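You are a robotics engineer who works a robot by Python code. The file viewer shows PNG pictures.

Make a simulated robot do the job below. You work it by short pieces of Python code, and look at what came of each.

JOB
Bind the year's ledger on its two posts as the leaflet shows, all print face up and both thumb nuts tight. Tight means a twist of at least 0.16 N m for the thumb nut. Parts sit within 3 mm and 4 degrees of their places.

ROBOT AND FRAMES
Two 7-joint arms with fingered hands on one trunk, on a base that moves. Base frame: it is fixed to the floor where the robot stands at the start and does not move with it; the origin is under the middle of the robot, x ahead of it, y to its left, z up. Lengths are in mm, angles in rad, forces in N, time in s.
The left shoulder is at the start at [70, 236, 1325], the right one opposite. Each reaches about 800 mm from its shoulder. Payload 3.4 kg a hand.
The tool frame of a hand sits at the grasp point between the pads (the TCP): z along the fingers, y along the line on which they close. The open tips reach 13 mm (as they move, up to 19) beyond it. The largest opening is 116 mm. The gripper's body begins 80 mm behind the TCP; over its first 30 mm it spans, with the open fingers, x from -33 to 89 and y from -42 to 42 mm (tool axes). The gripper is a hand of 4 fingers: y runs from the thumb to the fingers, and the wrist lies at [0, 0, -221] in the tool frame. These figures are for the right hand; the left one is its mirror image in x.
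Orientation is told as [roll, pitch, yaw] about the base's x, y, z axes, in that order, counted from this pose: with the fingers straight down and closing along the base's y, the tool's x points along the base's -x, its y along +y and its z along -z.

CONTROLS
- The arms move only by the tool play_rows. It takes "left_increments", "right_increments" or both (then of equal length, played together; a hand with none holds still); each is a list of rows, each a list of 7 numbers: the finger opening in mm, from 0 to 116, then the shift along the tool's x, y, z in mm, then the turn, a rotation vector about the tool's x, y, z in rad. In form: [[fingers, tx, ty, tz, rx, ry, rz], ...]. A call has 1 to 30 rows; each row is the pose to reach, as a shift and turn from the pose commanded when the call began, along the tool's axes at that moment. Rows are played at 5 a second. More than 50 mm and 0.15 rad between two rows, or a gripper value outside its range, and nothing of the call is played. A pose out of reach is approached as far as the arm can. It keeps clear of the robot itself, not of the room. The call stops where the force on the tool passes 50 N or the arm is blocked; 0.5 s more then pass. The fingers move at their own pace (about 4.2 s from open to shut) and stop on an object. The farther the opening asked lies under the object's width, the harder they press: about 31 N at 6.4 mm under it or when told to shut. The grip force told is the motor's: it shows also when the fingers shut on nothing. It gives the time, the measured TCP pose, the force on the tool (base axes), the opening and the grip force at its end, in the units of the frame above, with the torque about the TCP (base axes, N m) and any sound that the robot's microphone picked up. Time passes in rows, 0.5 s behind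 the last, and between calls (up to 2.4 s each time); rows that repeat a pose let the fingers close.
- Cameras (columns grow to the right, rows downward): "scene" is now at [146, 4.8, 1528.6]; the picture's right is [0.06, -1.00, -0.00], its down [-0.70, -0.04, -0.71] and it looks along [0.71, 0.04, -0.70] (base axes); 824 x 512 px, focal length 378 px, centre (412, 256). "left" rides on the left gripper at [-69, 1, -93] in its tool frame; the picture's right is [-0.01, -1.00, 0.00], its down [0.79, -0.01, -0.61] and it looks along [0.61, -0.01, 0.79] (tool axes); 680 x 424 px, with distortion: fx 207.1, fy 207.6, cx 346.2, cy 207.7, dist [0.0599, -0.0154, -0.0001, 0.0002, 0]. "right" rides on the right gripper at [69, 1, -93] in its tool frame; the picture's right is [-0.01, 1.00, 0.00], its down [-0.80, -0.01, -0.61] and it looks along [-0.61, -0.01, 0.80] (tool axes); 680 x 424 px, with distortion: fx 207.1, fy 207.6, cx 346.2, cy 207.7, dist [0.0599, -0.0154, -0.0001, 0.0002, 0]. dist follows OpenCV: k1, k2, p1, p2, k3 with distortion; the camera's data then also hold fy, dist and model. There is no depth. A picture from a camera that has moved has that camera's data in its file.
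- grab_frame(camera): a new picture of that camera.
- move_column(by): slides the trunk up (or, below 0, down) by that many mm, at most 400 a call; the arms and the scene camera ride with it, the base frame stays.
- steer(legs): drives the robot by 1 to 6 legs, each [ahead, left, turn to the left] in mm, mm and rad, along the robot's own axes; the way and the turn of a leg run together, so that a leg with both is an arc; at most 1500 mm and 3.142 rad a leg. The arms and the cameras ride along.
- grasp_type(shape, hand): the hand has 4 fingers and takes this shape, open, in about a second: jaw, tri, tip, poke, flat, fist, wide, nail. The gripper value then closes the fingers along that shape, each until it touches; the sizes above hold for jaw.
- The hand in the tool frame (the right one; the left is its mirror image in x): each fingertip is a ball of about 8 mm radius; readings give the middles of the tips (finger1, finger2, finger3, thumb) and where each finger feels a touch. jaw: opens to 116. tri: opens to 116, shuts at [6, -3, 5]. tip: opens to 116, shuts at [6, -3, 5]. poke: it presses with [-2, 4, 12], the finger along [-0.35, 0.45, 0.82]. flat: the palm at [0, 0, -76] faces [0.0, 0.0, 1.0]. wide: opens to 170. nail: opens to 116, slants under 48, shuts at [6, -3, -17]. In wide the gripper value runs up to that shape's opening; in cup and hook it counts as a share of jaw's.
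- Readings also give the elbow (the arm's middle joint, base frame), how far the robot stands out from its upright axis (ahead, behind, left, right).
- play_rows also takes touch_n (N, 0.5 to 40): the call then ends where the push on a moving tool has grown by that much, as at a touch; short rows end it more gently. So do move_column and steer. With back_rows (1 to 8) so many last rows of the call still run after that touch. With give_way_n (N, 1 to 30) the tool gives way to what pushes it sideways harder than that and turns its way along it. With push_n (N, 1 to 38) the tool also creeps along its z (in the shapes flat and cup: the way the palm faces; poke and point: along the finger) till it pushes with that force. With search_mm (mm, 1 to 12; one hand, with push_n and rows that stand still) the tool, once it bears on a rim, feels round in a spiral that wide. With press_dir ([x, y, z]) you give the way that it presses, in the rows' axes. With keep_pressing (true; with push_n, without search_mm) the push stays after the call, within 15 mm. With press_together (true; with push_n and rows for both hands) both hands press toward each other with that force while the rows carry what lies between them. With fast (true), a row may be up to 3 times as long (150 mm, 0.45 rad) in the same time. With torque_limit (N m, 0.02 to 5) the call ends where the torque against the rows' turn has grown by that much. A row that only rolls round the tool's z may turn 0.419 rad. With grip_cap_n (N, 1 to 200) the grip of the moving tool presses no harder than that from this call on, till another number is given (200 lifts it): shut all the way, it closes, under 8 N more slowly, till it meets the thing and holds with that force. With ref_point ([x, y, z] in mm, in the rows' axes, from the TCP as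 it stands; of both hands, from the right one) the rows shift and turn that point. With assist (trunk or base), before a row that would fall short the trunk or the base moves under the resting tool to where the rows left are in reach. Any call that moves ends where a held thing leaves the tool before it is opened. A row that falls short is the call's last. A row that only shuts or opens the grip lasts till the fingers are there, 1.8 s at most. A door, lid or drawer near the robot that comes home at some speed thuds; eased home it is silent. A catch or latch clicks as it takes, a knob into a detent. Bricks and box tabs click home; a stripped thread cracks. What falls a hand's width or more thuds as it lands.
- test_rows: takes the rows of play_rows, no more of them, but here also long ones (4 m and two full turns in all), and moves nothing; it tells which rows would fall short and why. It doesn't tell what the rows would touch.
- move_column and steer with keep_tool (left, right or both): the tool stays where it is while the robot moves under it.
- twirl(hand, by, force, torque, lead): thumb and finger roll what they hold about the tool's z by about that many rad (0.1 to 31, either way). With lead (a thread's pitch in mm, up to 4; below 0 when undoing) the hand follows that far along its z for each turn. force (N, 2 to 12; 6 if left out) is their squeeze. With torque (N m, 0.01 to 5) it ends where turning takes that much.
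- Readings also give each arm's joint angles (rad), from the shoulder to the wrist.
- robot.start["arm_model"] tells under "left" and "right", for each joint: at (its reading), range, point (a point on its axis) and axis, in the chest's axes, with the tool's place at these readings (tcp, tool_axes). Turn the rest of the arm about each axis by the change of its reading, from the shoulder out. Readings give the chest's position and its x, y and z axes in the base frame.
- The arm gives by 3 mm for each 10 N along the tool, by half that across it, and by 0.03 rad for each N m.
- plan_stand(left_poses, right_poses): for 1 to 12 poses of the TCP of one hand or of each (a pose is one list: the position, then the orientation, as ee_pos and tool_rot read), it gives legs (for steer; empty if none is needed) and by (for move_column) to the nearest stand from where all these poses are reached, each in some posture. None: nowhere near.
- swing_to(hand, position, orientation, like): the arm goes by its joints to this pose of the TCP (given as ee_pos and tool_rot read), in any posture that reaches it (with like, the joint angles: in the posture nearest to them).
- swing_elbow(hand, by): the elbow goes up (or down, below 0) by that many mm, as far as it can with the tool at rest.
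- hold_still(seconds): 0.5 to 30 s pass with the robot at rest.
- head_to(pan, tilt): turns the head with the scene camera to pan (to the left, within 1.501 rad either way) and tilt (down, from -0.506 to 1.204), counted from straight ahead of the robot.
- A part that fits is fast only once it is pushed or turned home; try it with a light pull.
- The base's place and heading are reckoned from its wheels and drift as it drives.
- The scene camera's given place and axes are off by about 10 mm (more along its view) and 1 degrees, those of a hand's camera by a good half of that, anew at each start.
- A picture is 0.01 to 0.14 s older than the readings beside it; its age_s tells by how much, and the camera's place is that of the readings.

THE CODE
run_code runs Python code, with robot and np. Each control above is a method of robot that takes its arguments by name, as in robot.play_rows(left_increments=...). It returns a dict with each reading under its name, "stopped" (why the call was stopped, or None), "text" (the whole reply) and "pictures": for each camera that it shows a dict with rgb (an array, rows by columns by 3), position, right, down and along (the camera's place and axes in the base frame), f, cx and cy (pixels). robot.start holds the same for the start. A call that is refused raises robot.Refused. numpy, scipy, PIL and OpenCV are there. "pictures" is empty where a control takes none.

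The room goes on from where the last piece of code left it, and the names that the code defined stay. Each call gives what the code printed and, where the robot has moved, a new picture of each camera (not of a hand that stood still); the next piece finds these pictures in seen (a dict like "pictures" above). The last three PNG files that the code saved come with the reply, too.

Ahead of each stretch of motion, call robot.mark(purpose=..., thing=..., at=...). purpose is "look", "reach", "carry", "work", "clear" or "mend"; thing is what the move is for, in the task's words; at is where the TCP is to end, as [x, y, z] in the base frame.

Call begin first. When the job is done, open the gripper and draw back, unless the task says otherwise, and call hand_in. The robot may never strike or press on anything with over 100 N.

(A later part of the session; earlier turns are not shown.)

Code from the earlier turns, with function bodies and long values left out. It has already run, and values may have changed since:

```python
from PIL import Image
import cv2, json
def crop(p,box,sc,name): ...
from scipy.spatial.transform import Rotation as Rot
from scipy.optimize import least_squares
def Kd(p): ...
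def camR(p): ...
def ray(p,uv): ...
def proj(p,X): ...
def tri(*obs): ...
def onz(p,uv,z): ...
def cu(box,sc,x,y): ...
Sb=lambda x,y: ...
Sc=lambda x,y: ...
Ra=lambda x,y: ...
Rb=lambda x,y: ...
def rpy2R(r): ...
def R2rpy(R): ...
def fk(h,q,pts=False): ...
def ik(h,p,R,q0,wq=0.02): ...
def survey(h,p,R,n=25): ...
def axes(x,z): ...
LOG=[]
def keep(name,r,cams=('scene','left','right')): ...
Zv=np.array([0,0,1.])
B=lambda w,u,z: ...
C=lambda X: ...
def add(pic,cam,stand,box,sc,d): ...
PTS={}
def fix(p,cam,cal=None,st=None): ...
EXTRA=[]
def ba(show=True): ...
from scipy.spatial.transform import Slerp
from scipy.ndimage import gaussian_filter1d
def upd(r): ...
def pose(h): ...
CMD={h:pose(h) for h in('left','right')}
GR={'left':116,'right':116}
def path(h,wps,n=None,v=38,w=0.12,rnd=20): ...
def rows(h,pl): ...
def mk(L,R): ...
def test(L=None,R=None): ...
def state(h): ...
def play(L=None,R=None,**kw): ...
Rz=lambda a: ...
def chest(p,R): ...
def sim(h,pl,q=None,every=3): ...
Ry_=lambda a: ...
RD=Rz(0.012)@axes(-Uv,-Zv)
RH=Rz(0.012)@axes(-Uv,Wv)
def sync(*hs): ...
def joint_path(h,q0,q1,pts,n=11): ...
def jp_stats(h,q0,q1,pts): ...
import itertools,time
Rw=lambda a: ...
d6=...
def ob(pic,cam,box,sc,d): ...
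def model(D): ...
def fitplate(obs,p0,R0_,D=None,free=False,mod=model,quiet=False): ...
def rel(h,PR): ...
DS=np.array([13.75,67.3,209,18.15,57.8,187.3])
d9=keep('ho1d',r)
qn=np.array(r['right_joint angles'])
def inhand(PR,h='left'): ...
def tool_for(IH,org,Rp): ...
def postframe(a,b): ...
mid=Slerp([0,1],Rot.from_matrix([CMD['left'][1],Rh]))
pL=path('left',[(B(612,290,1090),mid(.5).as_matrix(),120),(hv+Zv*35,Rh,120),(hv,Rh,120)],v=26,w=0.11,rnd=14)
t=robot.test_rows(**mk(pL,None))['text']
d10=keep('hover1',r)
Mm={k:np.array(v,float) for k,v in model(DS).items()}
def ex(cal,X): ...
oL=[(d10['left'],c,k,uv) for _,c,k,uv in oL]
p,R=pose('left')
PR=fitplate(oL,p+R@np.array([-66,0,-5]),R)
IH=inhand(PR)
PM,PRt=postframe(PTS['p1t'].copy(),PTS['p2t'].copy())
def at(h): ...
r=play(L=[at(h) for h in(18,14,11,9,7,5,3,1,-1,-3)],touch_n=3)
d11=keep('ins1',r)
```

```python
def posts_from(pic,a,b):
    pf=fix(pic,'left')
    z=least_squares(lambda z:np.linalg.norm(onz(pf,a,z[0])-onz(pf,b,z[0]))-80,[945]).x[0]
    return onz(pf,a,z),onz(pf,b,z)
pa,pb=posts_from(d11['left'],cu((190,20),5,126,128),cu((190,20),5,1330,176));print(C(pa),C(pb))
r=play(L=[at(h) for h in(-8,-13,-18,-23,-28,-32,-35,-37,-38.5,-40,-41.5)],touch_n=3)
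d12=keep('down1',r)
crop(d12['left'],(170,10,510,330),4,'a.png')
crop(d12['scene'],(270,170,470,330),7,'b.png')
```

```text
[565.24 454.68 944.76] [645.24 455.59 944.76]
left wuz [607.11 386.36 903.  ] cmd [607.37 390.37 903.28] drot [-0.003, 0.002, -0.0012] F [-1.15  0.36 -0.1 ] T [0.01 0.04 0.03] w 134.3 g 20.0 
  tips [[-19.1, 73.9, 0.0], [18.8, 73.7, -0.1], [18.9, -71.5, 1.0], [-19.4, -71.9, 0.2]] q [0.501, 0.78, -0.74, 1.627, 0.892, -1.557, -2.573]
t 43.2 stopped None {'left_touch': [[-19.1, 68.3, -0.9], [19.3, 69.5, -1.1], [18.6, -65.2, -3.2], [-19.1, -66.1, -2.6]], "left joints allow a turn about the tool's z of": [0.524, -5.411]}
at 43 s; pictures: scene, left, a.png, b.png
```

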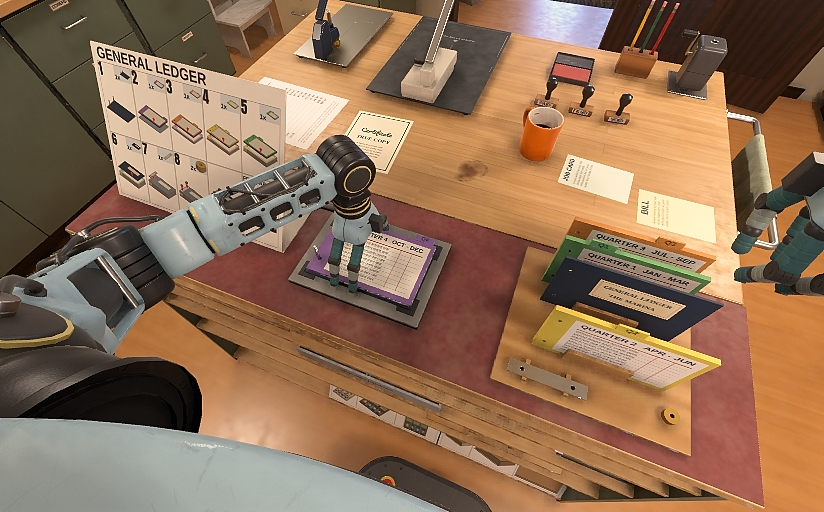

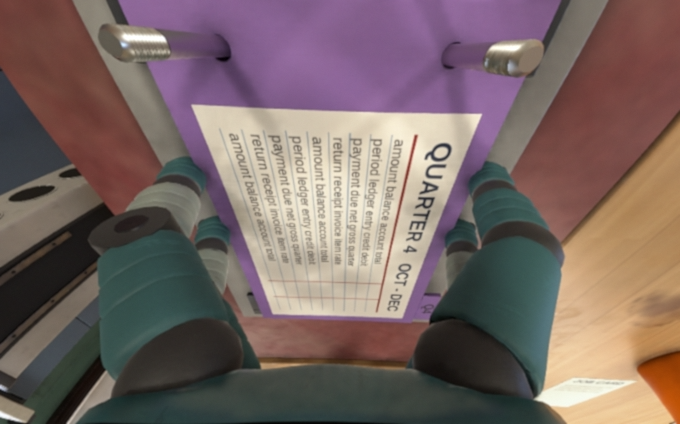

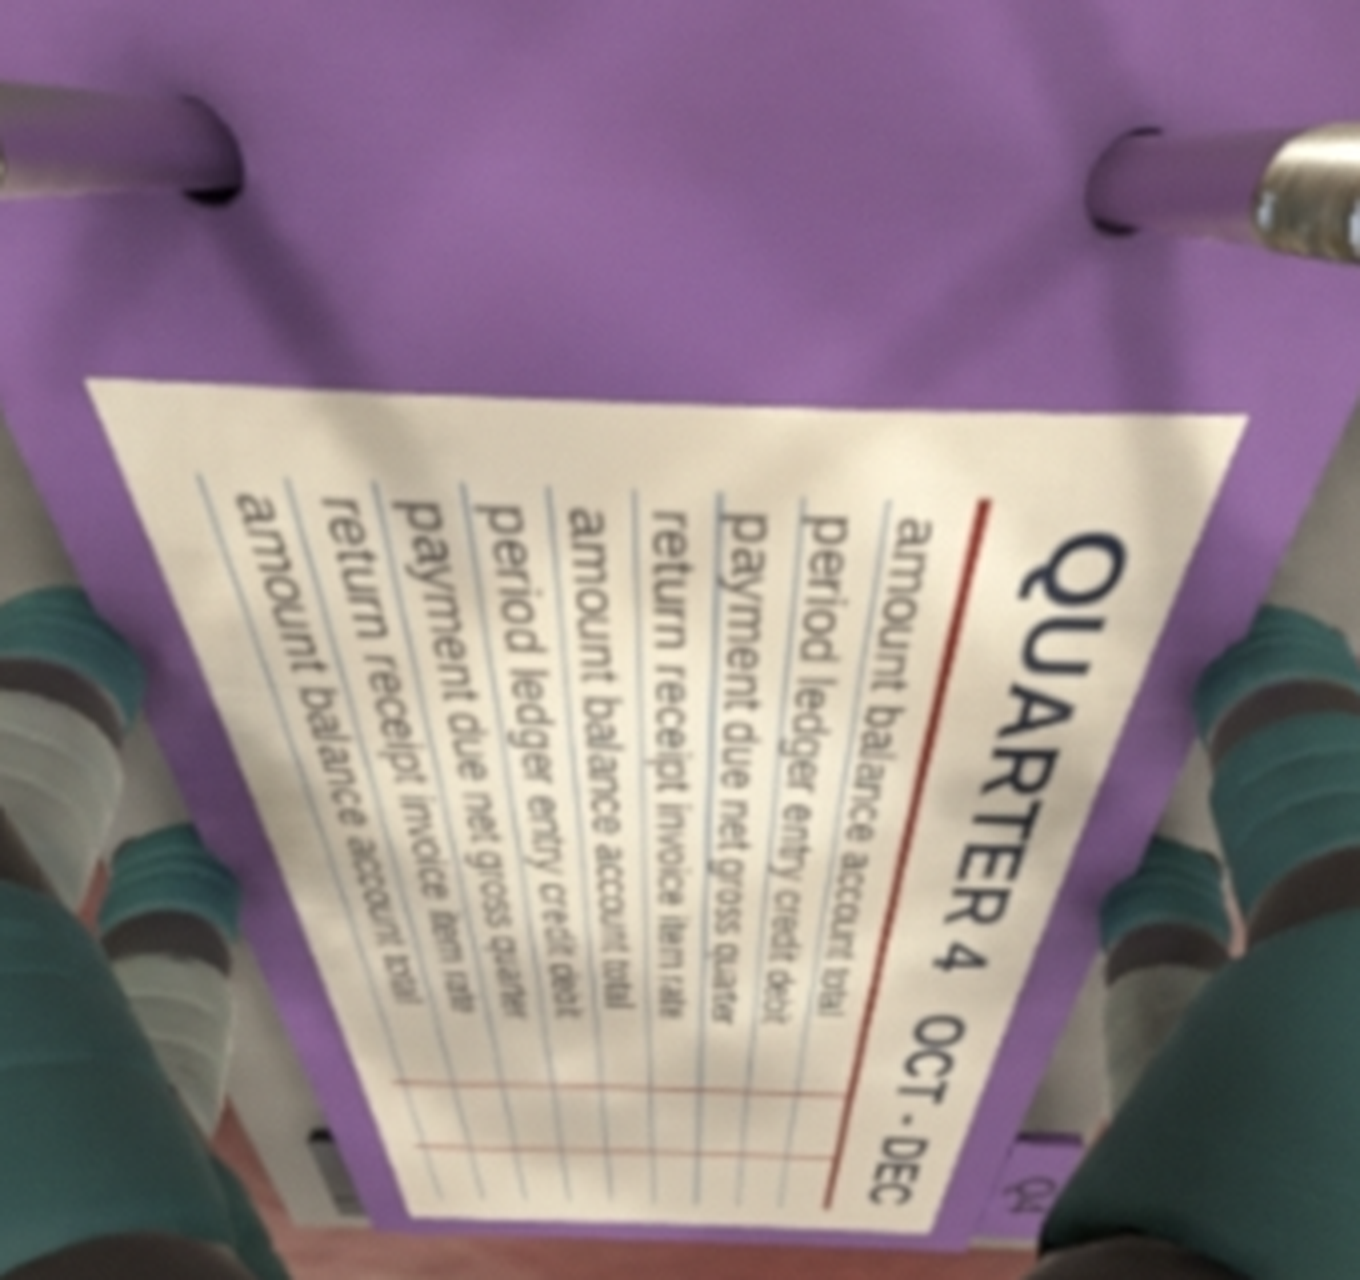

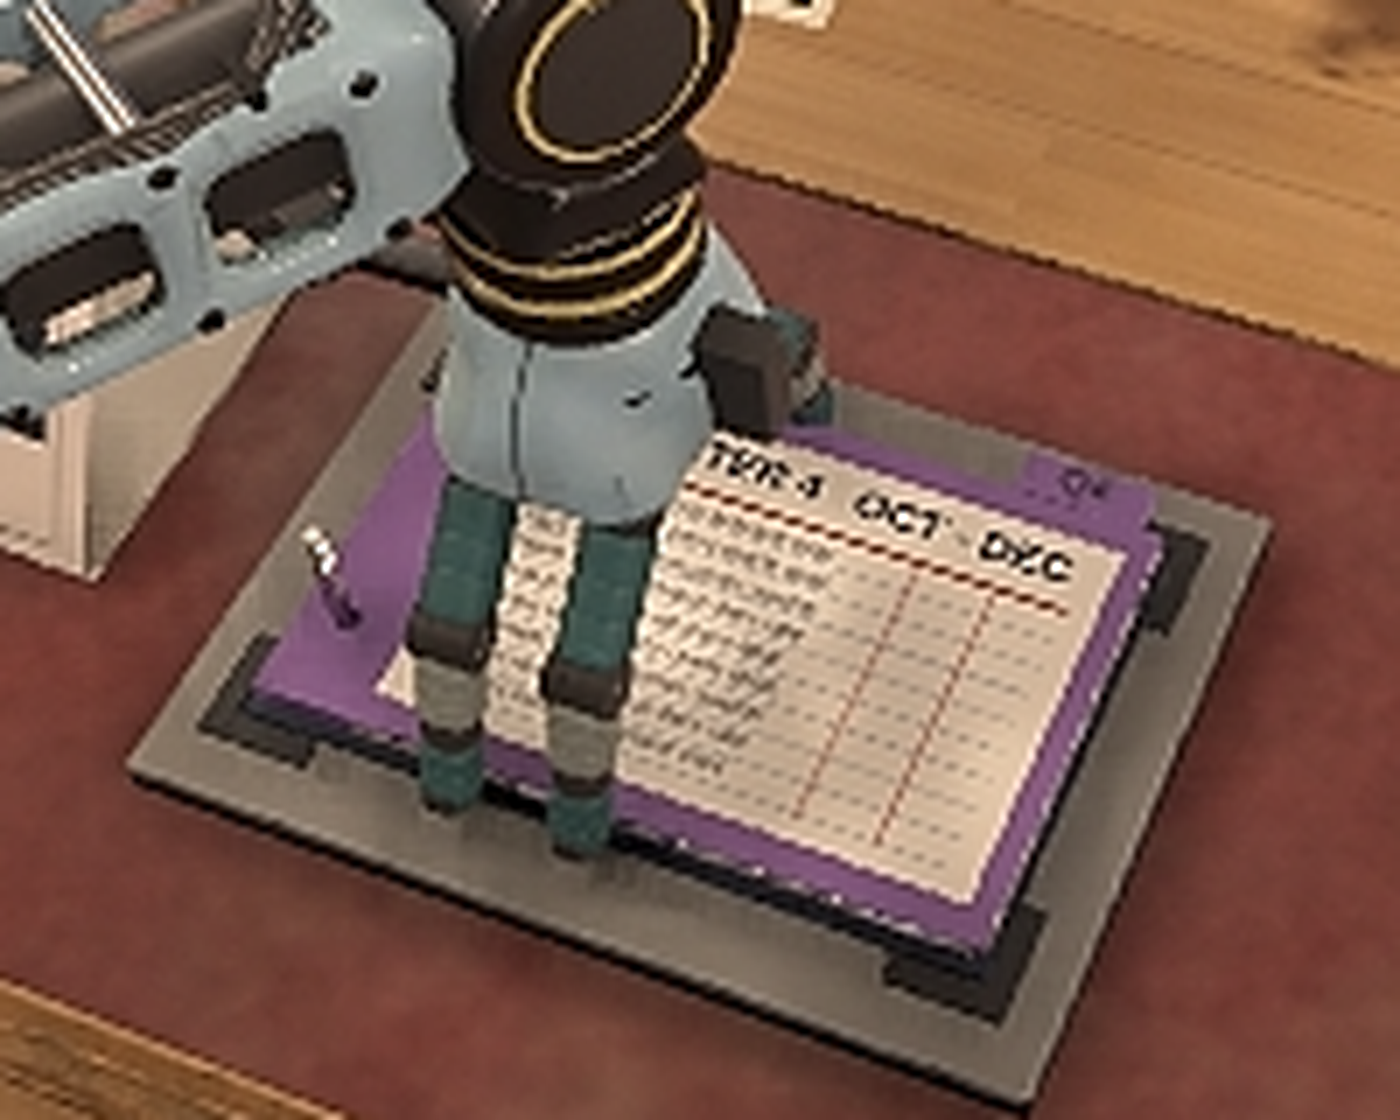

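```python
for d in LOG[3:]:
    for h in('left',):
        p=np.array(d['r'][h+'_ee_pos']);R=rpy2R(d['r'][h+'_tool_rot']);c=d[h]
        print(d['name'],h,R.T@(c['position']-p),(R.T@camR(c))[:,2].round(4).tolist(),C(c['position']),d['r']['chest position'])
crop(d12['left'],(85,10,245,80),8,'a.png');crop(d12['left'],(430,20,560,90),8,'b.png')
```

```text
wide left [-67.85   1.39 -93.34] [0.6055, -0.0069, 0.7958] [ 600.64  260.48 1312.  ] [164.3, 91.3, 1323.5]
ready left [-70.71   2.01 -92.3 ] [0.6089, -0.0048, 0.7932] [ 457.1   273.89 1048.8 ] [162.0, 89.1, 1324.8]
lift1 left [-70.7    1.91 -92.4 ] [0.6089, -0.0048, 0.7933] [ 457.23  273.6  1049.1 ] [162.1, 88.8, 1324.8]
ho1 left [-68.42  -0.99 -93.65] [0.6048, -0.0065, 0.7963] [ 472.65  238.5  1160.6 ] [163.1, 90.7, 1324.4]
ho1b left [-69.9   -0.18 -94.48] [0.6062, -0.0041, 0.7953] [ 517.76  239.4  1157.8 ] [163.5, 90.7, 1324.6]
ho1c left [-69.68  -0.53 -94.76] [0.6073, -0.0074, 0.7944] [ 517.27  239.34 1157.9 ] [163.3, 90.7, 1324.6]
ho1d left [-68.65   0.6  -93.05] [0.6073, -0.0061, 0.7944] [ 519.08  236.84 1156.8 ] [163.1, 90.3, 1324.7]
hover1 left [-68.37   1.42 -92.14] [0.6083, -0.0063, 0.7937] [ 609.17  457.82 1058.4 ] [163.7, 92.0, 1324.6]
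ins1 left [-68.36  -0.08 -91.26] [0.6061, -0.0082, 0.7953] [ 606.25  456.16 1033.6 ] [163.7, 92.0, 1324.6]
down1 left [-70.03   0.48 -92.18] [0.6062, -0.0066, 0.7953] [606.22 455.55 995.8 ] [163.3, 92.0, 1324.6]
at 43 s; pictures: a.png, b.png
```

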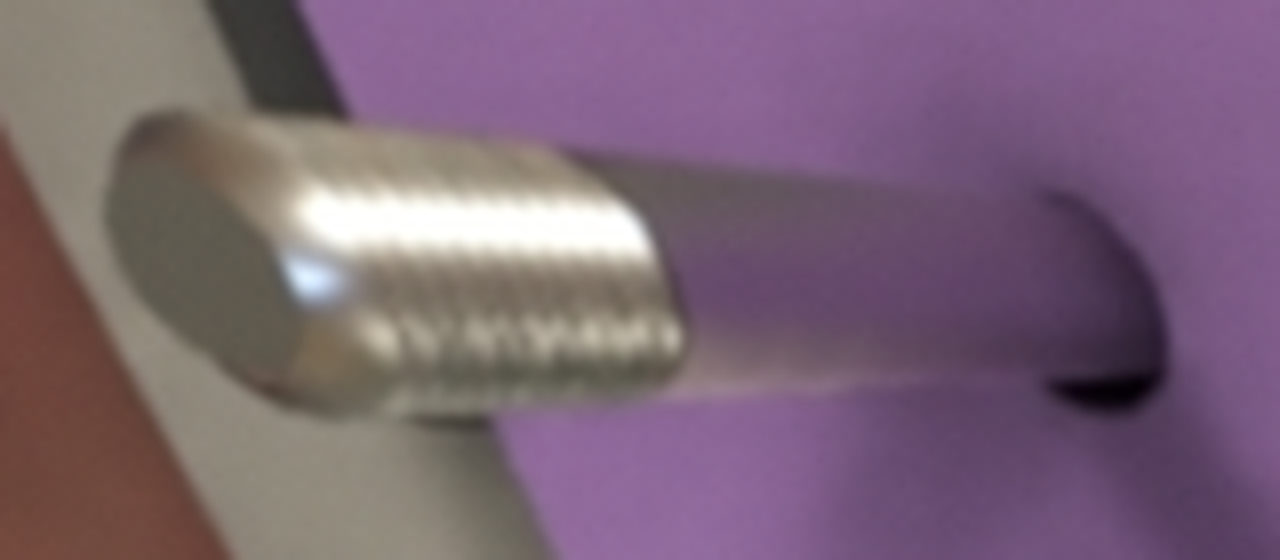

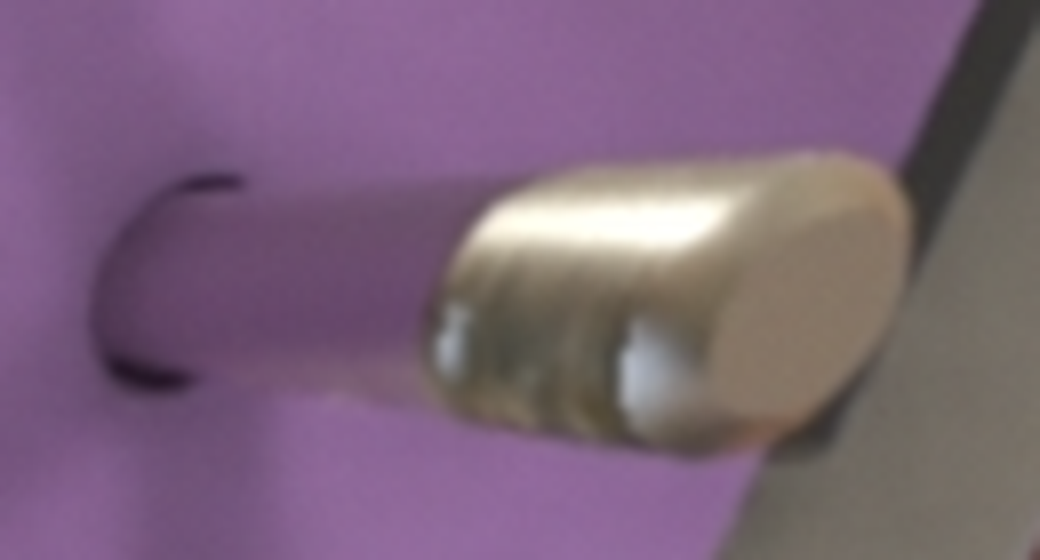

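```python
pa2,pb2=posts_from(d12['left'],cu((85,10),8,203,264),cu((430,20),8,806,318));print(C(pa2),C(pb2))
MNT={}
for h in('left','right'):
    ts=[];Rs=[]
    for d in LOG:
        p=np.array(d['r'][h+'_ee_pos']);R=rpy2R(d['r'][h+'_tool_rot']);t=R.T@(d[h]['position']-p)
        if not ts or np.linalg.norm(t-ts[-1])>0.4: ts.append(t);Rs.append(R.T@camR(d[h]))
    MNT[h]=(np.array([-69 if h=='left' else 69,0.9,-93.]),Rot.from_matrix(Rs).mean().as_matrix());print(h,np.mean(ts,0),len(ts))
def pose_pic(h,c):
    R=camR(c)@MNT[h][1].T;return c['position']-R@MNT[h][0],R
def pose(h): return pose_pic(h,robot.grab_frame(camera=h)['pictures'][h])
state('left');sync('left','right')
p,R=CMD['left'];GR['left']=150
LPRE=B(572,195,1045)
robot.mark(purpose='clear',thing='Quarter 4 section',at=LPRE.tolist())
mid=Slerp([0,1],Rot.from_matrix([R,RH]))
pL=[(p,R,150)]+path('left',[(p+Zv*55,R,150),(B(600,290,1020),mid(.5).as_matrix(),150),(LPRE,RH,150)],v=32,w=0.125,rnd=12)
t=robot.test_rows(**mk(pL,None))['text'];print(len(pL),t)
if 'short' not in t: r=play(L=pL)
qn=np.array(r['right_joint angles'])
for tg in[(700,-160,1150),(660,-160,1150),(640,-180,1130),(600,-180,1140)]:
  for q1 in(1.9,2.3):
    qb,e,m=ik('right',*chest(B(*tg),RD),np.array([q1,0.6,-q1,1.4,-1.2,1.4,0.68]));print(tg,qb,round(m,2),jp_stats('right',qn,qb,[(0,0,13),(30,0,13),(-30,0,13),(89,0,-80)]))
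```

```text
[564.49 453.79 944.44] [644.49 454.75 944.44]
left [-69.06   0.34 -92.98] 10
Traceback (most recent call last):
  File "code40", line 7, in <module>
    p=np.array(d['r'][h+'_ee_pos']);R=rpy2R(d['r'][h+'_tool_rot']);t=R.T@(d[h]['position']-p)
                                                                          ~^^^
KeyError: 'right'
at 43 s; pictures: none, as the robot has not moved
```

```python
for h in('left','right'):
    ts=[];Rs=[]
    for d in LOG:
        if h not in d: continue
        p=np.array(d['r'][h+'_ee_pos']);R=rpy2R(d['r'][h+'_tool_rot']);t=R.T@(d[h]['position']-p)
        if not ts or np.linalg.norm(t-ts[-1])>0.4: ts.append(t);Rs.append(R.T@camR(d[h]))
    MNT[h]=(np.array([-69 if h=='left' else 69,0.6,-93.]),Rot.from_matrix(Rs).mean().as_matrix());print(h,np.mean(ts,0),len(ts))
def pose_pic(h,c):
    R=camR(c)@MNT[h][1].T;return c['position']-R@MNT[h][0],R
def pose(h): return pose_pic(h,robot.grab_frame(camera=h)['pictures'][h])
state('left');sync('left','right')
p,R=CMD['left'];GR['left']=150
LPRE=B(572,195,1045)
robot.mark(purpose='clear',thing='Quarter 4 section',at=LPRE.tolist())
mid=Slerp([0,1],Rot.from_matrix([R,RH]))
pL=[(p,R,150)]+path('left',[(p+Zv*55,R,150),(B(600,290,1020),mid(.5).as_matrix(),150),(LPRE,RH,150)],v=32,w=0.125,rnd=12)
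t=robot.test_rows(**mk(pL,None))['text'];print(len(pL),t)
if 'short' not in t: r=play(L=pL)
qn=np.array(r['right_joint angles'])
for tg in[(700,-160,1150),(660,-160,1150),(640,-180,1130),(600,-180,1140)]:
  for q1 in(1.9,2.3):
    qb,e,m=ik('right',*chest(B(*tg),RD),np.array([q1,0.6,-q1,1.4,-1.2,1.4,0.68]));print(tg,qb,round(m,2),jp_stats('right',qn,qb,[(0,0,13),(30,0,13),(-30,0,13),(89,0,-80)]))
```

```text
left [-69.06   0.34 -92.98] 10
right [ 68.96   0.05 -93.17] 9
left wuz [607.21 387.45 902.14] cmd [607.37 390.37 903.28] drot [-0.0023, 0.0022, -0.0007] F [-1.15  0.36 -0.1 ] T [0.01 0.04 0.03] w 134.3 g 20.0 
  tips [[-19.1, 73.9, 0.0], [18.8, 73.7, -0.1], [18.9, -71.5, 1.0], [-19.4, -71.9, 0.2]] q [0.501, 0.78, -0.74, 1.627, 0.892, -1.557, -2.573]
18 every row is in reach
left fingertips at the last pose, as now bent (base frame): [[594.0, 146.0, 970.0], [589.0, 108.0, 970.0], [589.0, 108.0, 1116.0], [593.0, 146.0, 1116.0]]
left wuz [ 572.5   196.76 1044.45] cmd [ 572.  195. 1045.] drot [-0.0007, -0.0046, 0.0015] F [ 0.84 -0.3  -0.1 ] T [ 0.01  0.02 -0.01] w 150.4 g 0.0 
  tips [[-19.1, 82.2, -5.7], [18.9, 82.3, -5.6], [18.7, -83.5, -5.5], [-20.2, -82.4, -6.2]] q [0.077, 0.604, -1.211, 2.072, -1.318, -1.267, -1.518]
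t 48.9 stopped None {"left joints allow a turn about the tool's z of": [1.571, -4.538]}
(700, -160, 1150) [ 1.93  0.75 -1.98  1.36 -1.28  1.48  0.53] 0.53 dev 224 sink 61 tilt 0.53 lowest 1064
(700, -160, 1150) [ 2.1   0.66 -2.27  1.36 -1.08  1.35  0.48] 0.3 dev 210 sink 68 tilt 0.65 lowest 1055
(660, -160, 1150) [ 1.98  0.88 -1.98  1.59 -1.31  1.48  0.63] 0.53 dev 200 sink 41 tilt 0.47 lowest 1084
(660, -160, 1150) [ 2.21  0.77 -2.31  1.59 -1.12  1.32  0.58] 0.25 dev 185 sink 47 tilt 0.61 lowest 1077
(640, -180, 1130) [ 1.97  0.98 -2.01  1.69 -1.36  1.45  0.64] 0.55 dev 181 sink 29 tilt 0.41 lowest 1079
(640, -180, 1130) [ 2.23  0.87 -2.37  1.69 -1.18  1.29  0.58] 0.2 dev 166 sink 34 tilt 0.55 lowest 1070
(600, -180, 1140) [ 2.02  1.11 -1.99  1.88 -1.39  1.5   0.71] 0.5 dev 162 sink 20 tilt 0.35 lowest 1099
(600, -180, 1140) [ 2.35  0.99 -2.41  1.88 -1.22  1.32  0.66] 0.16 dev 149 sink 24 tilt 0.50 lowest 1091
at 49 s; pictures: scene, left
```

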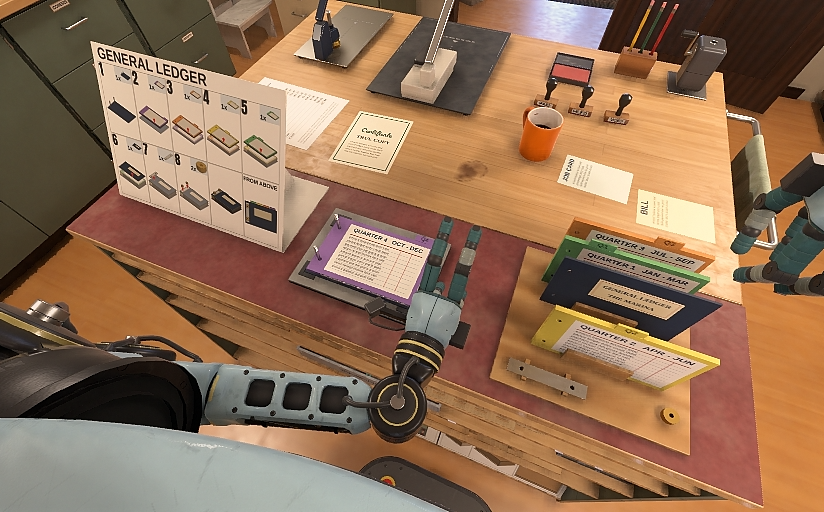

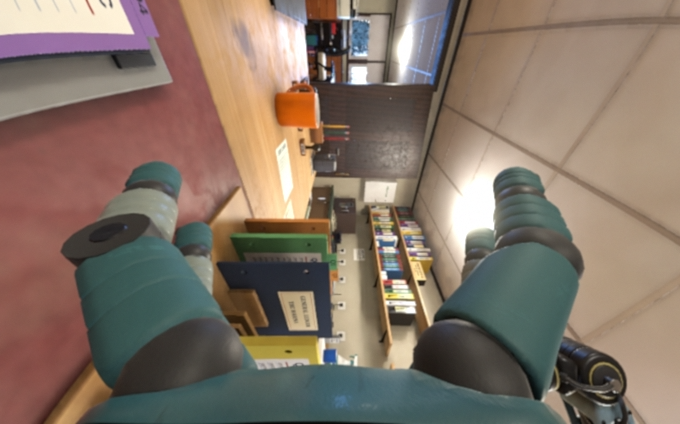

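```python
robot.mark(purpose='reach',thing='Quarter 3 section',at=B(738,-127,1011).tolist())
for tg,q1 in [((660,-180,1140),1.9),((630,-180,1140),1.9),((590,-200,1150),1.9)]:
    qb,e,m=ik('right',*chest(B(*tg),RD),np.array([q1,0.6,-q1,1.4,-1.2,1.4,0.68]))
    try:
        r=upd(robot.swing_to(hand='right',position=B(*tg).tolist(),orientation=R2rpy(RD).tolist(),like=qb.tolist()))
    except robot.Refused as ex:
        print(tg,ex);continue
    CMD['right']=(B(*tg),RD);state('right');print(r['stopped'],r['time']);break
```

```text
right wuz [ 659.37 -180.5  1139.15] cmd [ 660. -180. 1140.] drot [0.0039, 0.0032, -0.0042] F [0.52 0.67 0.  ] T [ 0.   -0.01  0.01] w 19.8 g 0.1 
  tips [[18.7, 18.6, 4.7], [-19.3, 18.1, 5.0], [-18.4, -18.4, 4.7], [18.9, -19.3, 4.5]] q [1.937, 0.935, -1.944, 1.592, -1.354, 1.494, 0.6]
None 52.9
at 53 s; pictures: scene, right
```

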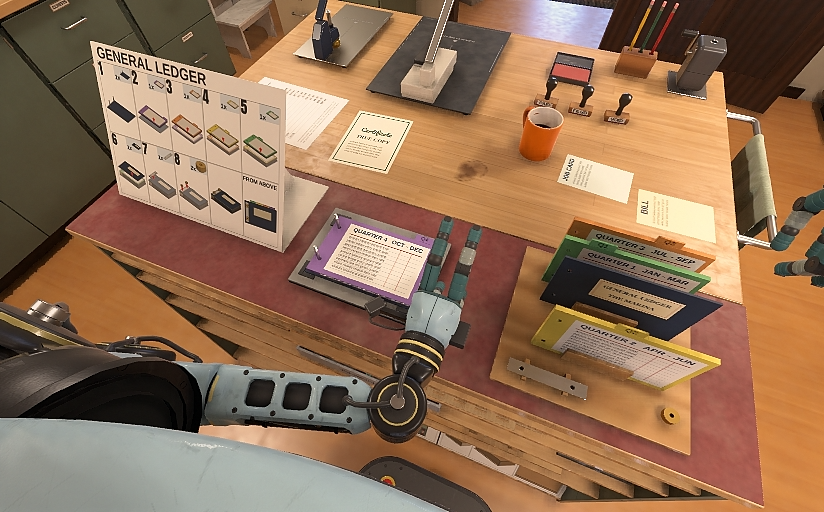

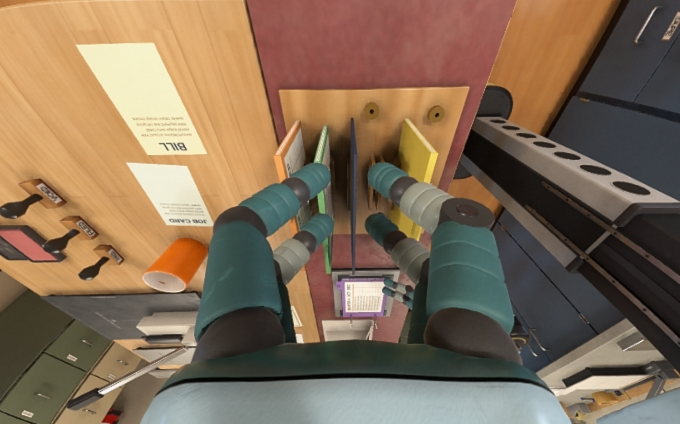

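```python
def pick(thing,g,op=20):
    robot.mark(purpose='reach',thing=thing,at=g.tolist())
    pR=path('right',[(g+Zv*65,RD,op),(g,RD,op)],v=26,rnd=10)
    t=robot.test_rows(**mk(None,pR))['text']
    assert 'short' not in t,t
    r=play(R=pR)
    assert np.linalg.norm(r['right_ft_force'])<3 and not r.get('right_touch')
    return play(R=[(g,RD,0)]*2)
r=pick('Quarter 3 section',B(738.2,-127,1010))
HR=B(612,100,1100)
pR=path('right',[(B(738,-122,1185),RD,0),(B(614,10,1185),RD,0),(HR,RD,0)],v=30,rnd=14)
test(None,pR);print([C(p).round().tolist() for p,_,_ in pR])
```

```text
right wuz [ 738.59 -128.2  1009.02] cmd [ 738.2 -127.  1010. ] drot [0.0034, 0.0013, -0.0047] F [-0.01  0.1   0.3 ] T [ 0.   -0.02 -0.04] w 19.8 g 0.2 
  tips [[18.7, 18.6, 4.7], [-19.3, 18.1, 5.0], [-18.4, -18.4, 4.7], [18.9, -19.3, 4.5]] q [1.592, 0.536, -1.941, 1.07, -1.374, 1.267, 0.492]
t 55.2 stopped None {"right joints allow a turn about the tool's z of": [2.618, -3.491]}
right wuz [ 738.51 -128.15 1008.66] cmd [ 738.2 -127.  1010. ] drot [0.0039, 0.0014, -0.0037] F [-0.06 -0.31  0.5 ] T [-0.01  0.03  0.01] w 4.2 g 31.1 
  tips [[19.3, 9.4, 4.0], [-18.9, 8.0, 4.1], [-19.0, -8.4, 3.5], [19.3, -8.3, 3.6]] q [1.592, 0.536, -1.941, 1.072, -1.374, 1.265, 0.492]
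t 56.5 stopped None {'left_mean force': [0.02, -0.03, -0.07], 'right_mean force': [0.09, 0.01, 0.22], 'right_touch': [[18.6, 3.4, 4.3], [-18.9, 3.8, 3.9], [-18.9, -4.6, 3.3], [18.5, -4.1, 3.3]], "right joints allow a turn about the tool's z of": [2.618, -3.491]}
every row is in reach
right fingertips at the last pose, as now bent (base frame): [[609.0, 8.0, 1096.0], [613.0, 46.0, 1096.0], [630.0, 44.0, 1096.0], [625.0, 6.0, 1096.0]]
[[738.0, -127.0, 1021.0], [738.0, -126.0, 1044.0], [738.0, -125.0, 1073.0], [738.0, -124.0, 1103.0], [738.0, -124.0, 1132.0], [738.0, -122.0, 1161.0], [732.0, -115.0, 1182.0], [714.0, -96.0, 1185.0], [694.0, -75.0, 1185.0], [673.0, -53.0, 1185.0], [653.0, -32.0, 1185.0], [633.0, -10.0, 1185.0], [617.0, 11.0, 1181.0], [614.0, 33.0, 1164.0], [613.0, 54.0, 1144.0], [613.0, 75.0, 1123.0], [612.0, 92.0, 1108.0], [612.0, 100.0, 1100.0]]
at 57 s; pictures: scene, right
```

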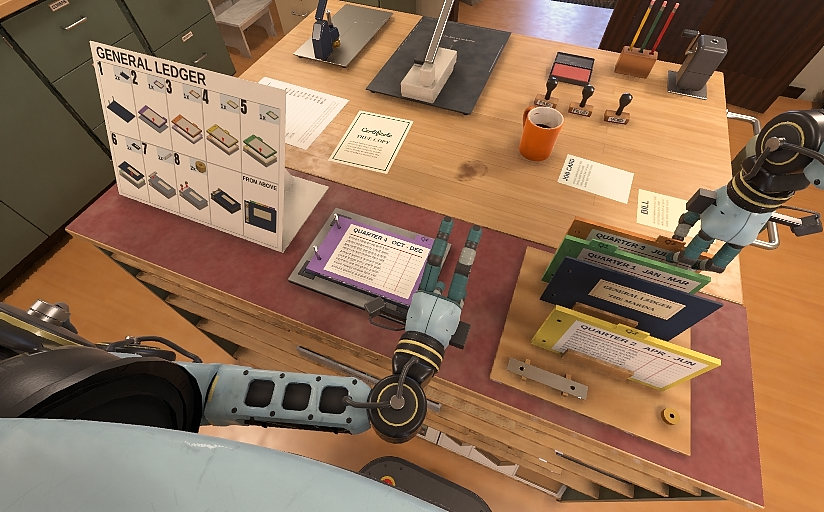

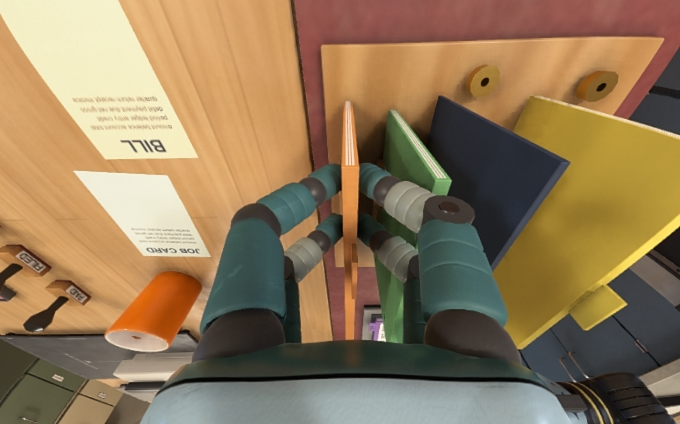

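```python
robot.mark(purpose='carry',thing='Quarter 3 section',at=HR.tolist())
r=play(R=pR)
from scipy.ndimage import map_coordinates,gaussian_filter
def edge_pts(rects):
    P_,N_=[],[]
    for x0,x1,y0,y1,z in rects:
        for y in np.linspace(y0+3,y1-3,24):
            P_+=[(x0,y,z),(x1,y,z)];N_+=[(-1,0,0),(1,0,0)]
        for x in np.linspace(x0+3,x1-3,36):
            P_+=[(x,y0,z),(x,y1,z)];N_+=[(0,-1,0),(0,1,0)]
    return np.array(P_,float),np.array(N_,float)
SEC=[(18.15,187.3,-57.8,57.8,-.15)]
def edgefit(pic,cam,p,R,rects=SEC,ranges=(10,5,3,2),name='a.png',outline=None):
    pf=fix(pic,cam);img=gaussian_filter(pic['rgb'].astype(float),(0.6,0.6,0));Pm,Nm=edge_pts(rects);Tm=np.cross(Nm,[0,0,1])
    wh=img.min(2)   # the label is the palest thing
    for rg in ranges:
        uv=proj(pf,p+Pm@R.T);tg=proj(pf,p+(Pm+Tm*.5)@R.T)-uv;tg/=np.linalg.norm(tg,axis=1)[:,None];n=np.c_[-tg[:,1],tg[:,0]]
        n*=np.sign(((proj(pf,p+(Pm+Nm*.5)@R.T)-uv)*n).sum(1))[:,None]
        ss=np.arange(-rg-1,rg+1.01,.2);S=uv[:,None]+ss[None,:,None]*n[:,None]
        v=map_coordinates(wh,[S[...,1]-.5,S[...,0]-.5],order=3,mode='nearest');g=-gaussian_filter1d(v,2,axis=1,order=1)*5
        k=g.argmax(1);st=g.max(1);ok=(st>0.4*np.median(st))&(k>2)&(k<len(ss)-3)&(uv[:,1]>3)&(uv[:,0]>3)&(uv[:,0]<img.shape[1]-3)
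        tgt=uv+ss[k][:,None]*n
        f=lambda x:(((proj(pf,p+x[:3]+Pm@(R@Rot.from_rotvec(x[3:]).as_matrix()).T)-tgt)*n).sum(1))[ok]
        q=least_squares(f,np.zeros(6),loss='soft_l1',f_scale=.3,x_scale='jac');q=least_squares(f,q.x,loss='cauchy',f_scale=.3,x_scale='jac');p=p+q.x[:3];R=R@Rot.from_rotvec(q.x[3:]).as_matrix()
    print('edges',ok.sum(),'inl',(np.abs(q.fun)<.5).sum(),'med %.2f'%np.median(np.abs(q.fun)))
    if name:
        sc=2.5;im=cv2.resize(pic['rgb'],None,fx=sc,fy=sc,interpolation=cv2.INTER_CUBIC);an=np.linspace(0,6.28,14)
        ex_=[(3.6*np.cos(a),y+3.6*np.sin(a),0) for y in(40,-40) for a in an]
        allp=np.r_[Pm,ex_,edge_pts([outline or (-13.75,195.25,-67.3,67.3,0)])[0]]
        for u,v in proj(pf,p+allp@R.T)*sc: cv2.circle(im,(int(u),int(v)),1,(0,255,255),-1)
        Image.fromarray(im).save(name)
    return p,R
# check against the hand-picked fit
p,R=pose_pic('left',d10['left']);a,b=edgefit(d10['left'],'left',p+R@[-66,0,-2],R,name=None);print(R.T@(a-p),Rot.from_matrix(R.T@b).as_rotvec().round(4).tolist())
a,b=fitplate(oL,p+R@[-66,0,-2],R);print(R.T@(a-p),Rot.from_matrix(R.T@b).as_rotvec().round(4).tolist())
d13=keep('ho2',r)
p,R=pose('left');PR=edgefit(d13['left'],'left',p+R@[-65,0,36],R);print(rel('left',PR))
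```

```text
right wuz [ 612.68  102.35 1100.08] cmd [ 612.  100. 1100.] drot [-0.0014, 0.003, -0.004] F [-0.52  0.94 -1.6 ] T [-0.16  0.01 -0.01] w 4.3 g 30.9 
  tips [[19.3, 9.4, 4.0], [-18.9, 8.0, 4.1], [-19.0, -8.4, 3.5], [19.4, -7.7, 2.2]] q [1.822, 0.257, -1.873, 1.552, -1.316, 1.347, 1.22]
t 60.6 stopped None {'right_touch': [[19.4, 4.2, 3.3], [-19.2, 3.7, 4.5], [-19.5, -4.0, 4.3], [18.8, -3.7, 3.8]], "right joints allow a turn about the tool's z of": [2.094, -4.189]}
edges 120 inl 120 med 0.20
[-66.58   0.61  -1.34] [0.0145, 0.0061, 0.0072]
rms 0.25 max 0.55 
[-66.49   0.48  -1.13] [0.0119, 0.0101, 0.0082]
edges 107 inl 107 med 0.18
(array([-62.6 ,  -0.67,  37.55]), [0.0156, 0.016, -0.0188])
at 61 s; pictures: scene, right, a.png
```

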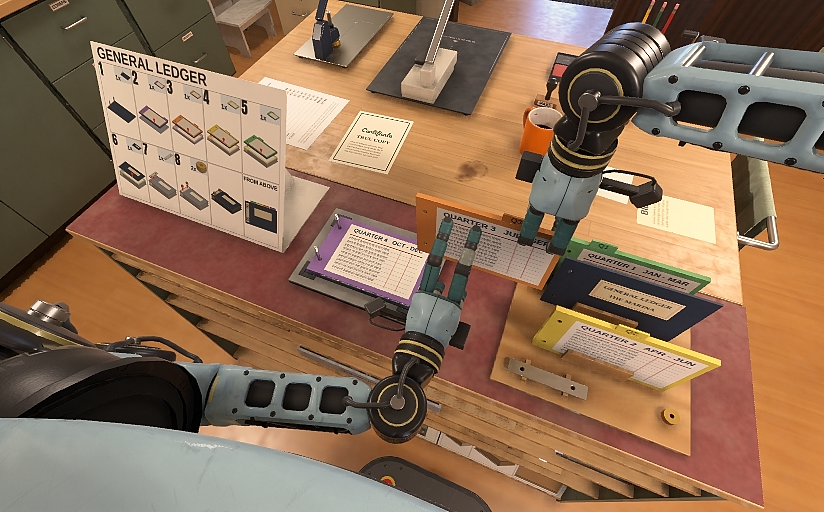

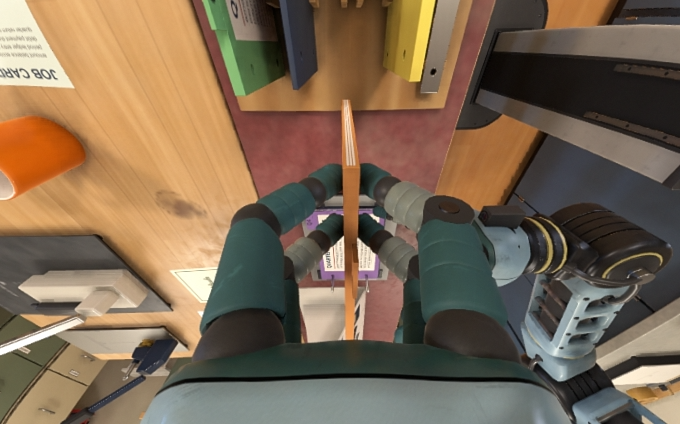

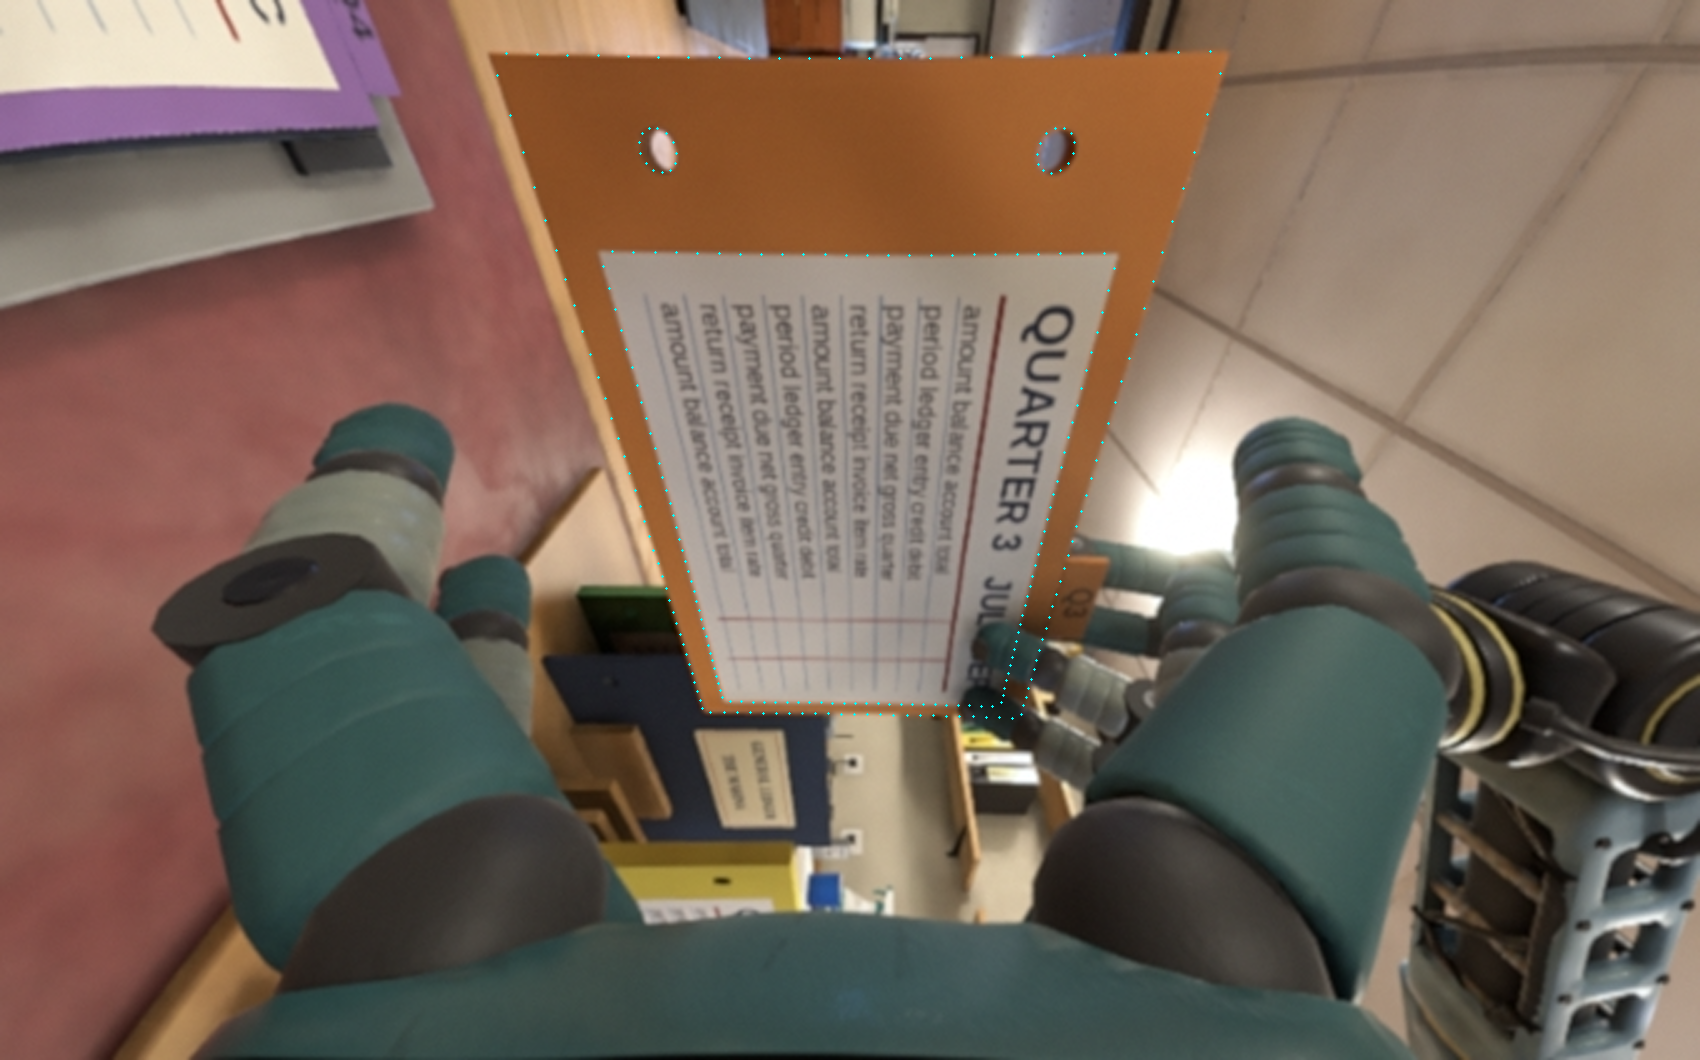

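```python
def take(thing,PR,X,Z,op=148,cl=120,cap=20):
    g=PR[0]+PR[1]@np.array([X,0,Z]);sync('left')
    robot.mark(purpose='reach',thing=thing+' (take it over)',at=g.tolist())
    r=play(L=path('left',[(g,PR[1],op)],v=16))
    assert np.linalg.norm(r['left_ft_force'])<3 and not r.get('left_touch')
    r=play(L=[(g,PR[1],cl)]*2,grip_cap_n=cap)
    return r
def measure(guess,name='a.png',**kw):
    pic=robot.grab_frame(camera='left')['pictures']['left'];p,R=pose_pic('left',pic)
    a,b=edgefit(pic,'left',p+R@guess[0],R@guess[1],name=name,**kw);IH=(R.T@(a-p),R.T@b)
    print('in hand',IH[0],Rot.from_matrix(IH[1]).as_rotvec().round(4).tolist());return IH
r=take('Quarter 3 section',PR,68,7.5)
IH=measure((np.array([-68,0,-4.]),np.eye(3)))
```

```text
left wuz [ 617.65  192.42 1046.65] cmd [ 616.57  192.9  1047.41] drot [0.0048, 0.0012, 0.0015] F [ 0.21  0.73 -0.2 ] T [-0.    0.03  0.  ] w 151.7 g 0.1 
  tips [[-19.0, 83.5, -4.0], [18.9, 82.3, -5.6], [18.7, -83.5, -5.5], [-20.2, -82.4, -6.2]] q [0.155, 0.557, -1.155, 1.983, -1.25, -1.18, -1.497]
t 62.6 stopped None {'right_touch': [[19.5, 4.1, 3.5], [-18.8, 4.3, 3.7], [-18.6, -4.6, 4.9], [17.9, -3.9, 3.6]], "left joints allow a turn about the tool's z of": [1.571, -4.538]}
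left wuz [ 614.66  192.28 1045.9 ] cmd [ 616.57  192.9  1047.41] drot [0.0058, 0.0008, 0.0006] F [-1.68 -0.3  -0.4 ] T [-0.01 -0.11 -0.02] w 135.0 g 20.1 
  tips [[-19.3, 74.9, -1.2], [18.9, 75.2, -2.0], [19.8, -72.8, 0.3], [-19.7, -73.2, -0.1]] q [0.154, 0.559, -1.159, 1.986, -1.255, -1.182, -1.497]
t 63.8 stopped None {'left_mean force': [-0.95, 0.09, 0.14], 'left_touch': [[-19.4, 69.4, -4.8], [19.2, 69.5, -4.6], [19.2, -65.8, -5.1], [-19.1, -65.7, -4.4]], 'right_mean force': [1.31, 0.09, -1.74], 'right_touch': [[18.8, 4.0, 4.0], [-19.0, 4.5, 4.2], [-18.7, -3.7, 5.5], [18.0, -4.1, 4.5]], "left joints allow a turn about the tool's z of": [1.571, -4.538]}
edges 104 inl 104 med 0.19
in hand [-68.93   1.15  -3.61] [0.0069, 0.0105, -0.0053]
at 64 s; pictures: scene, left, a.png
```

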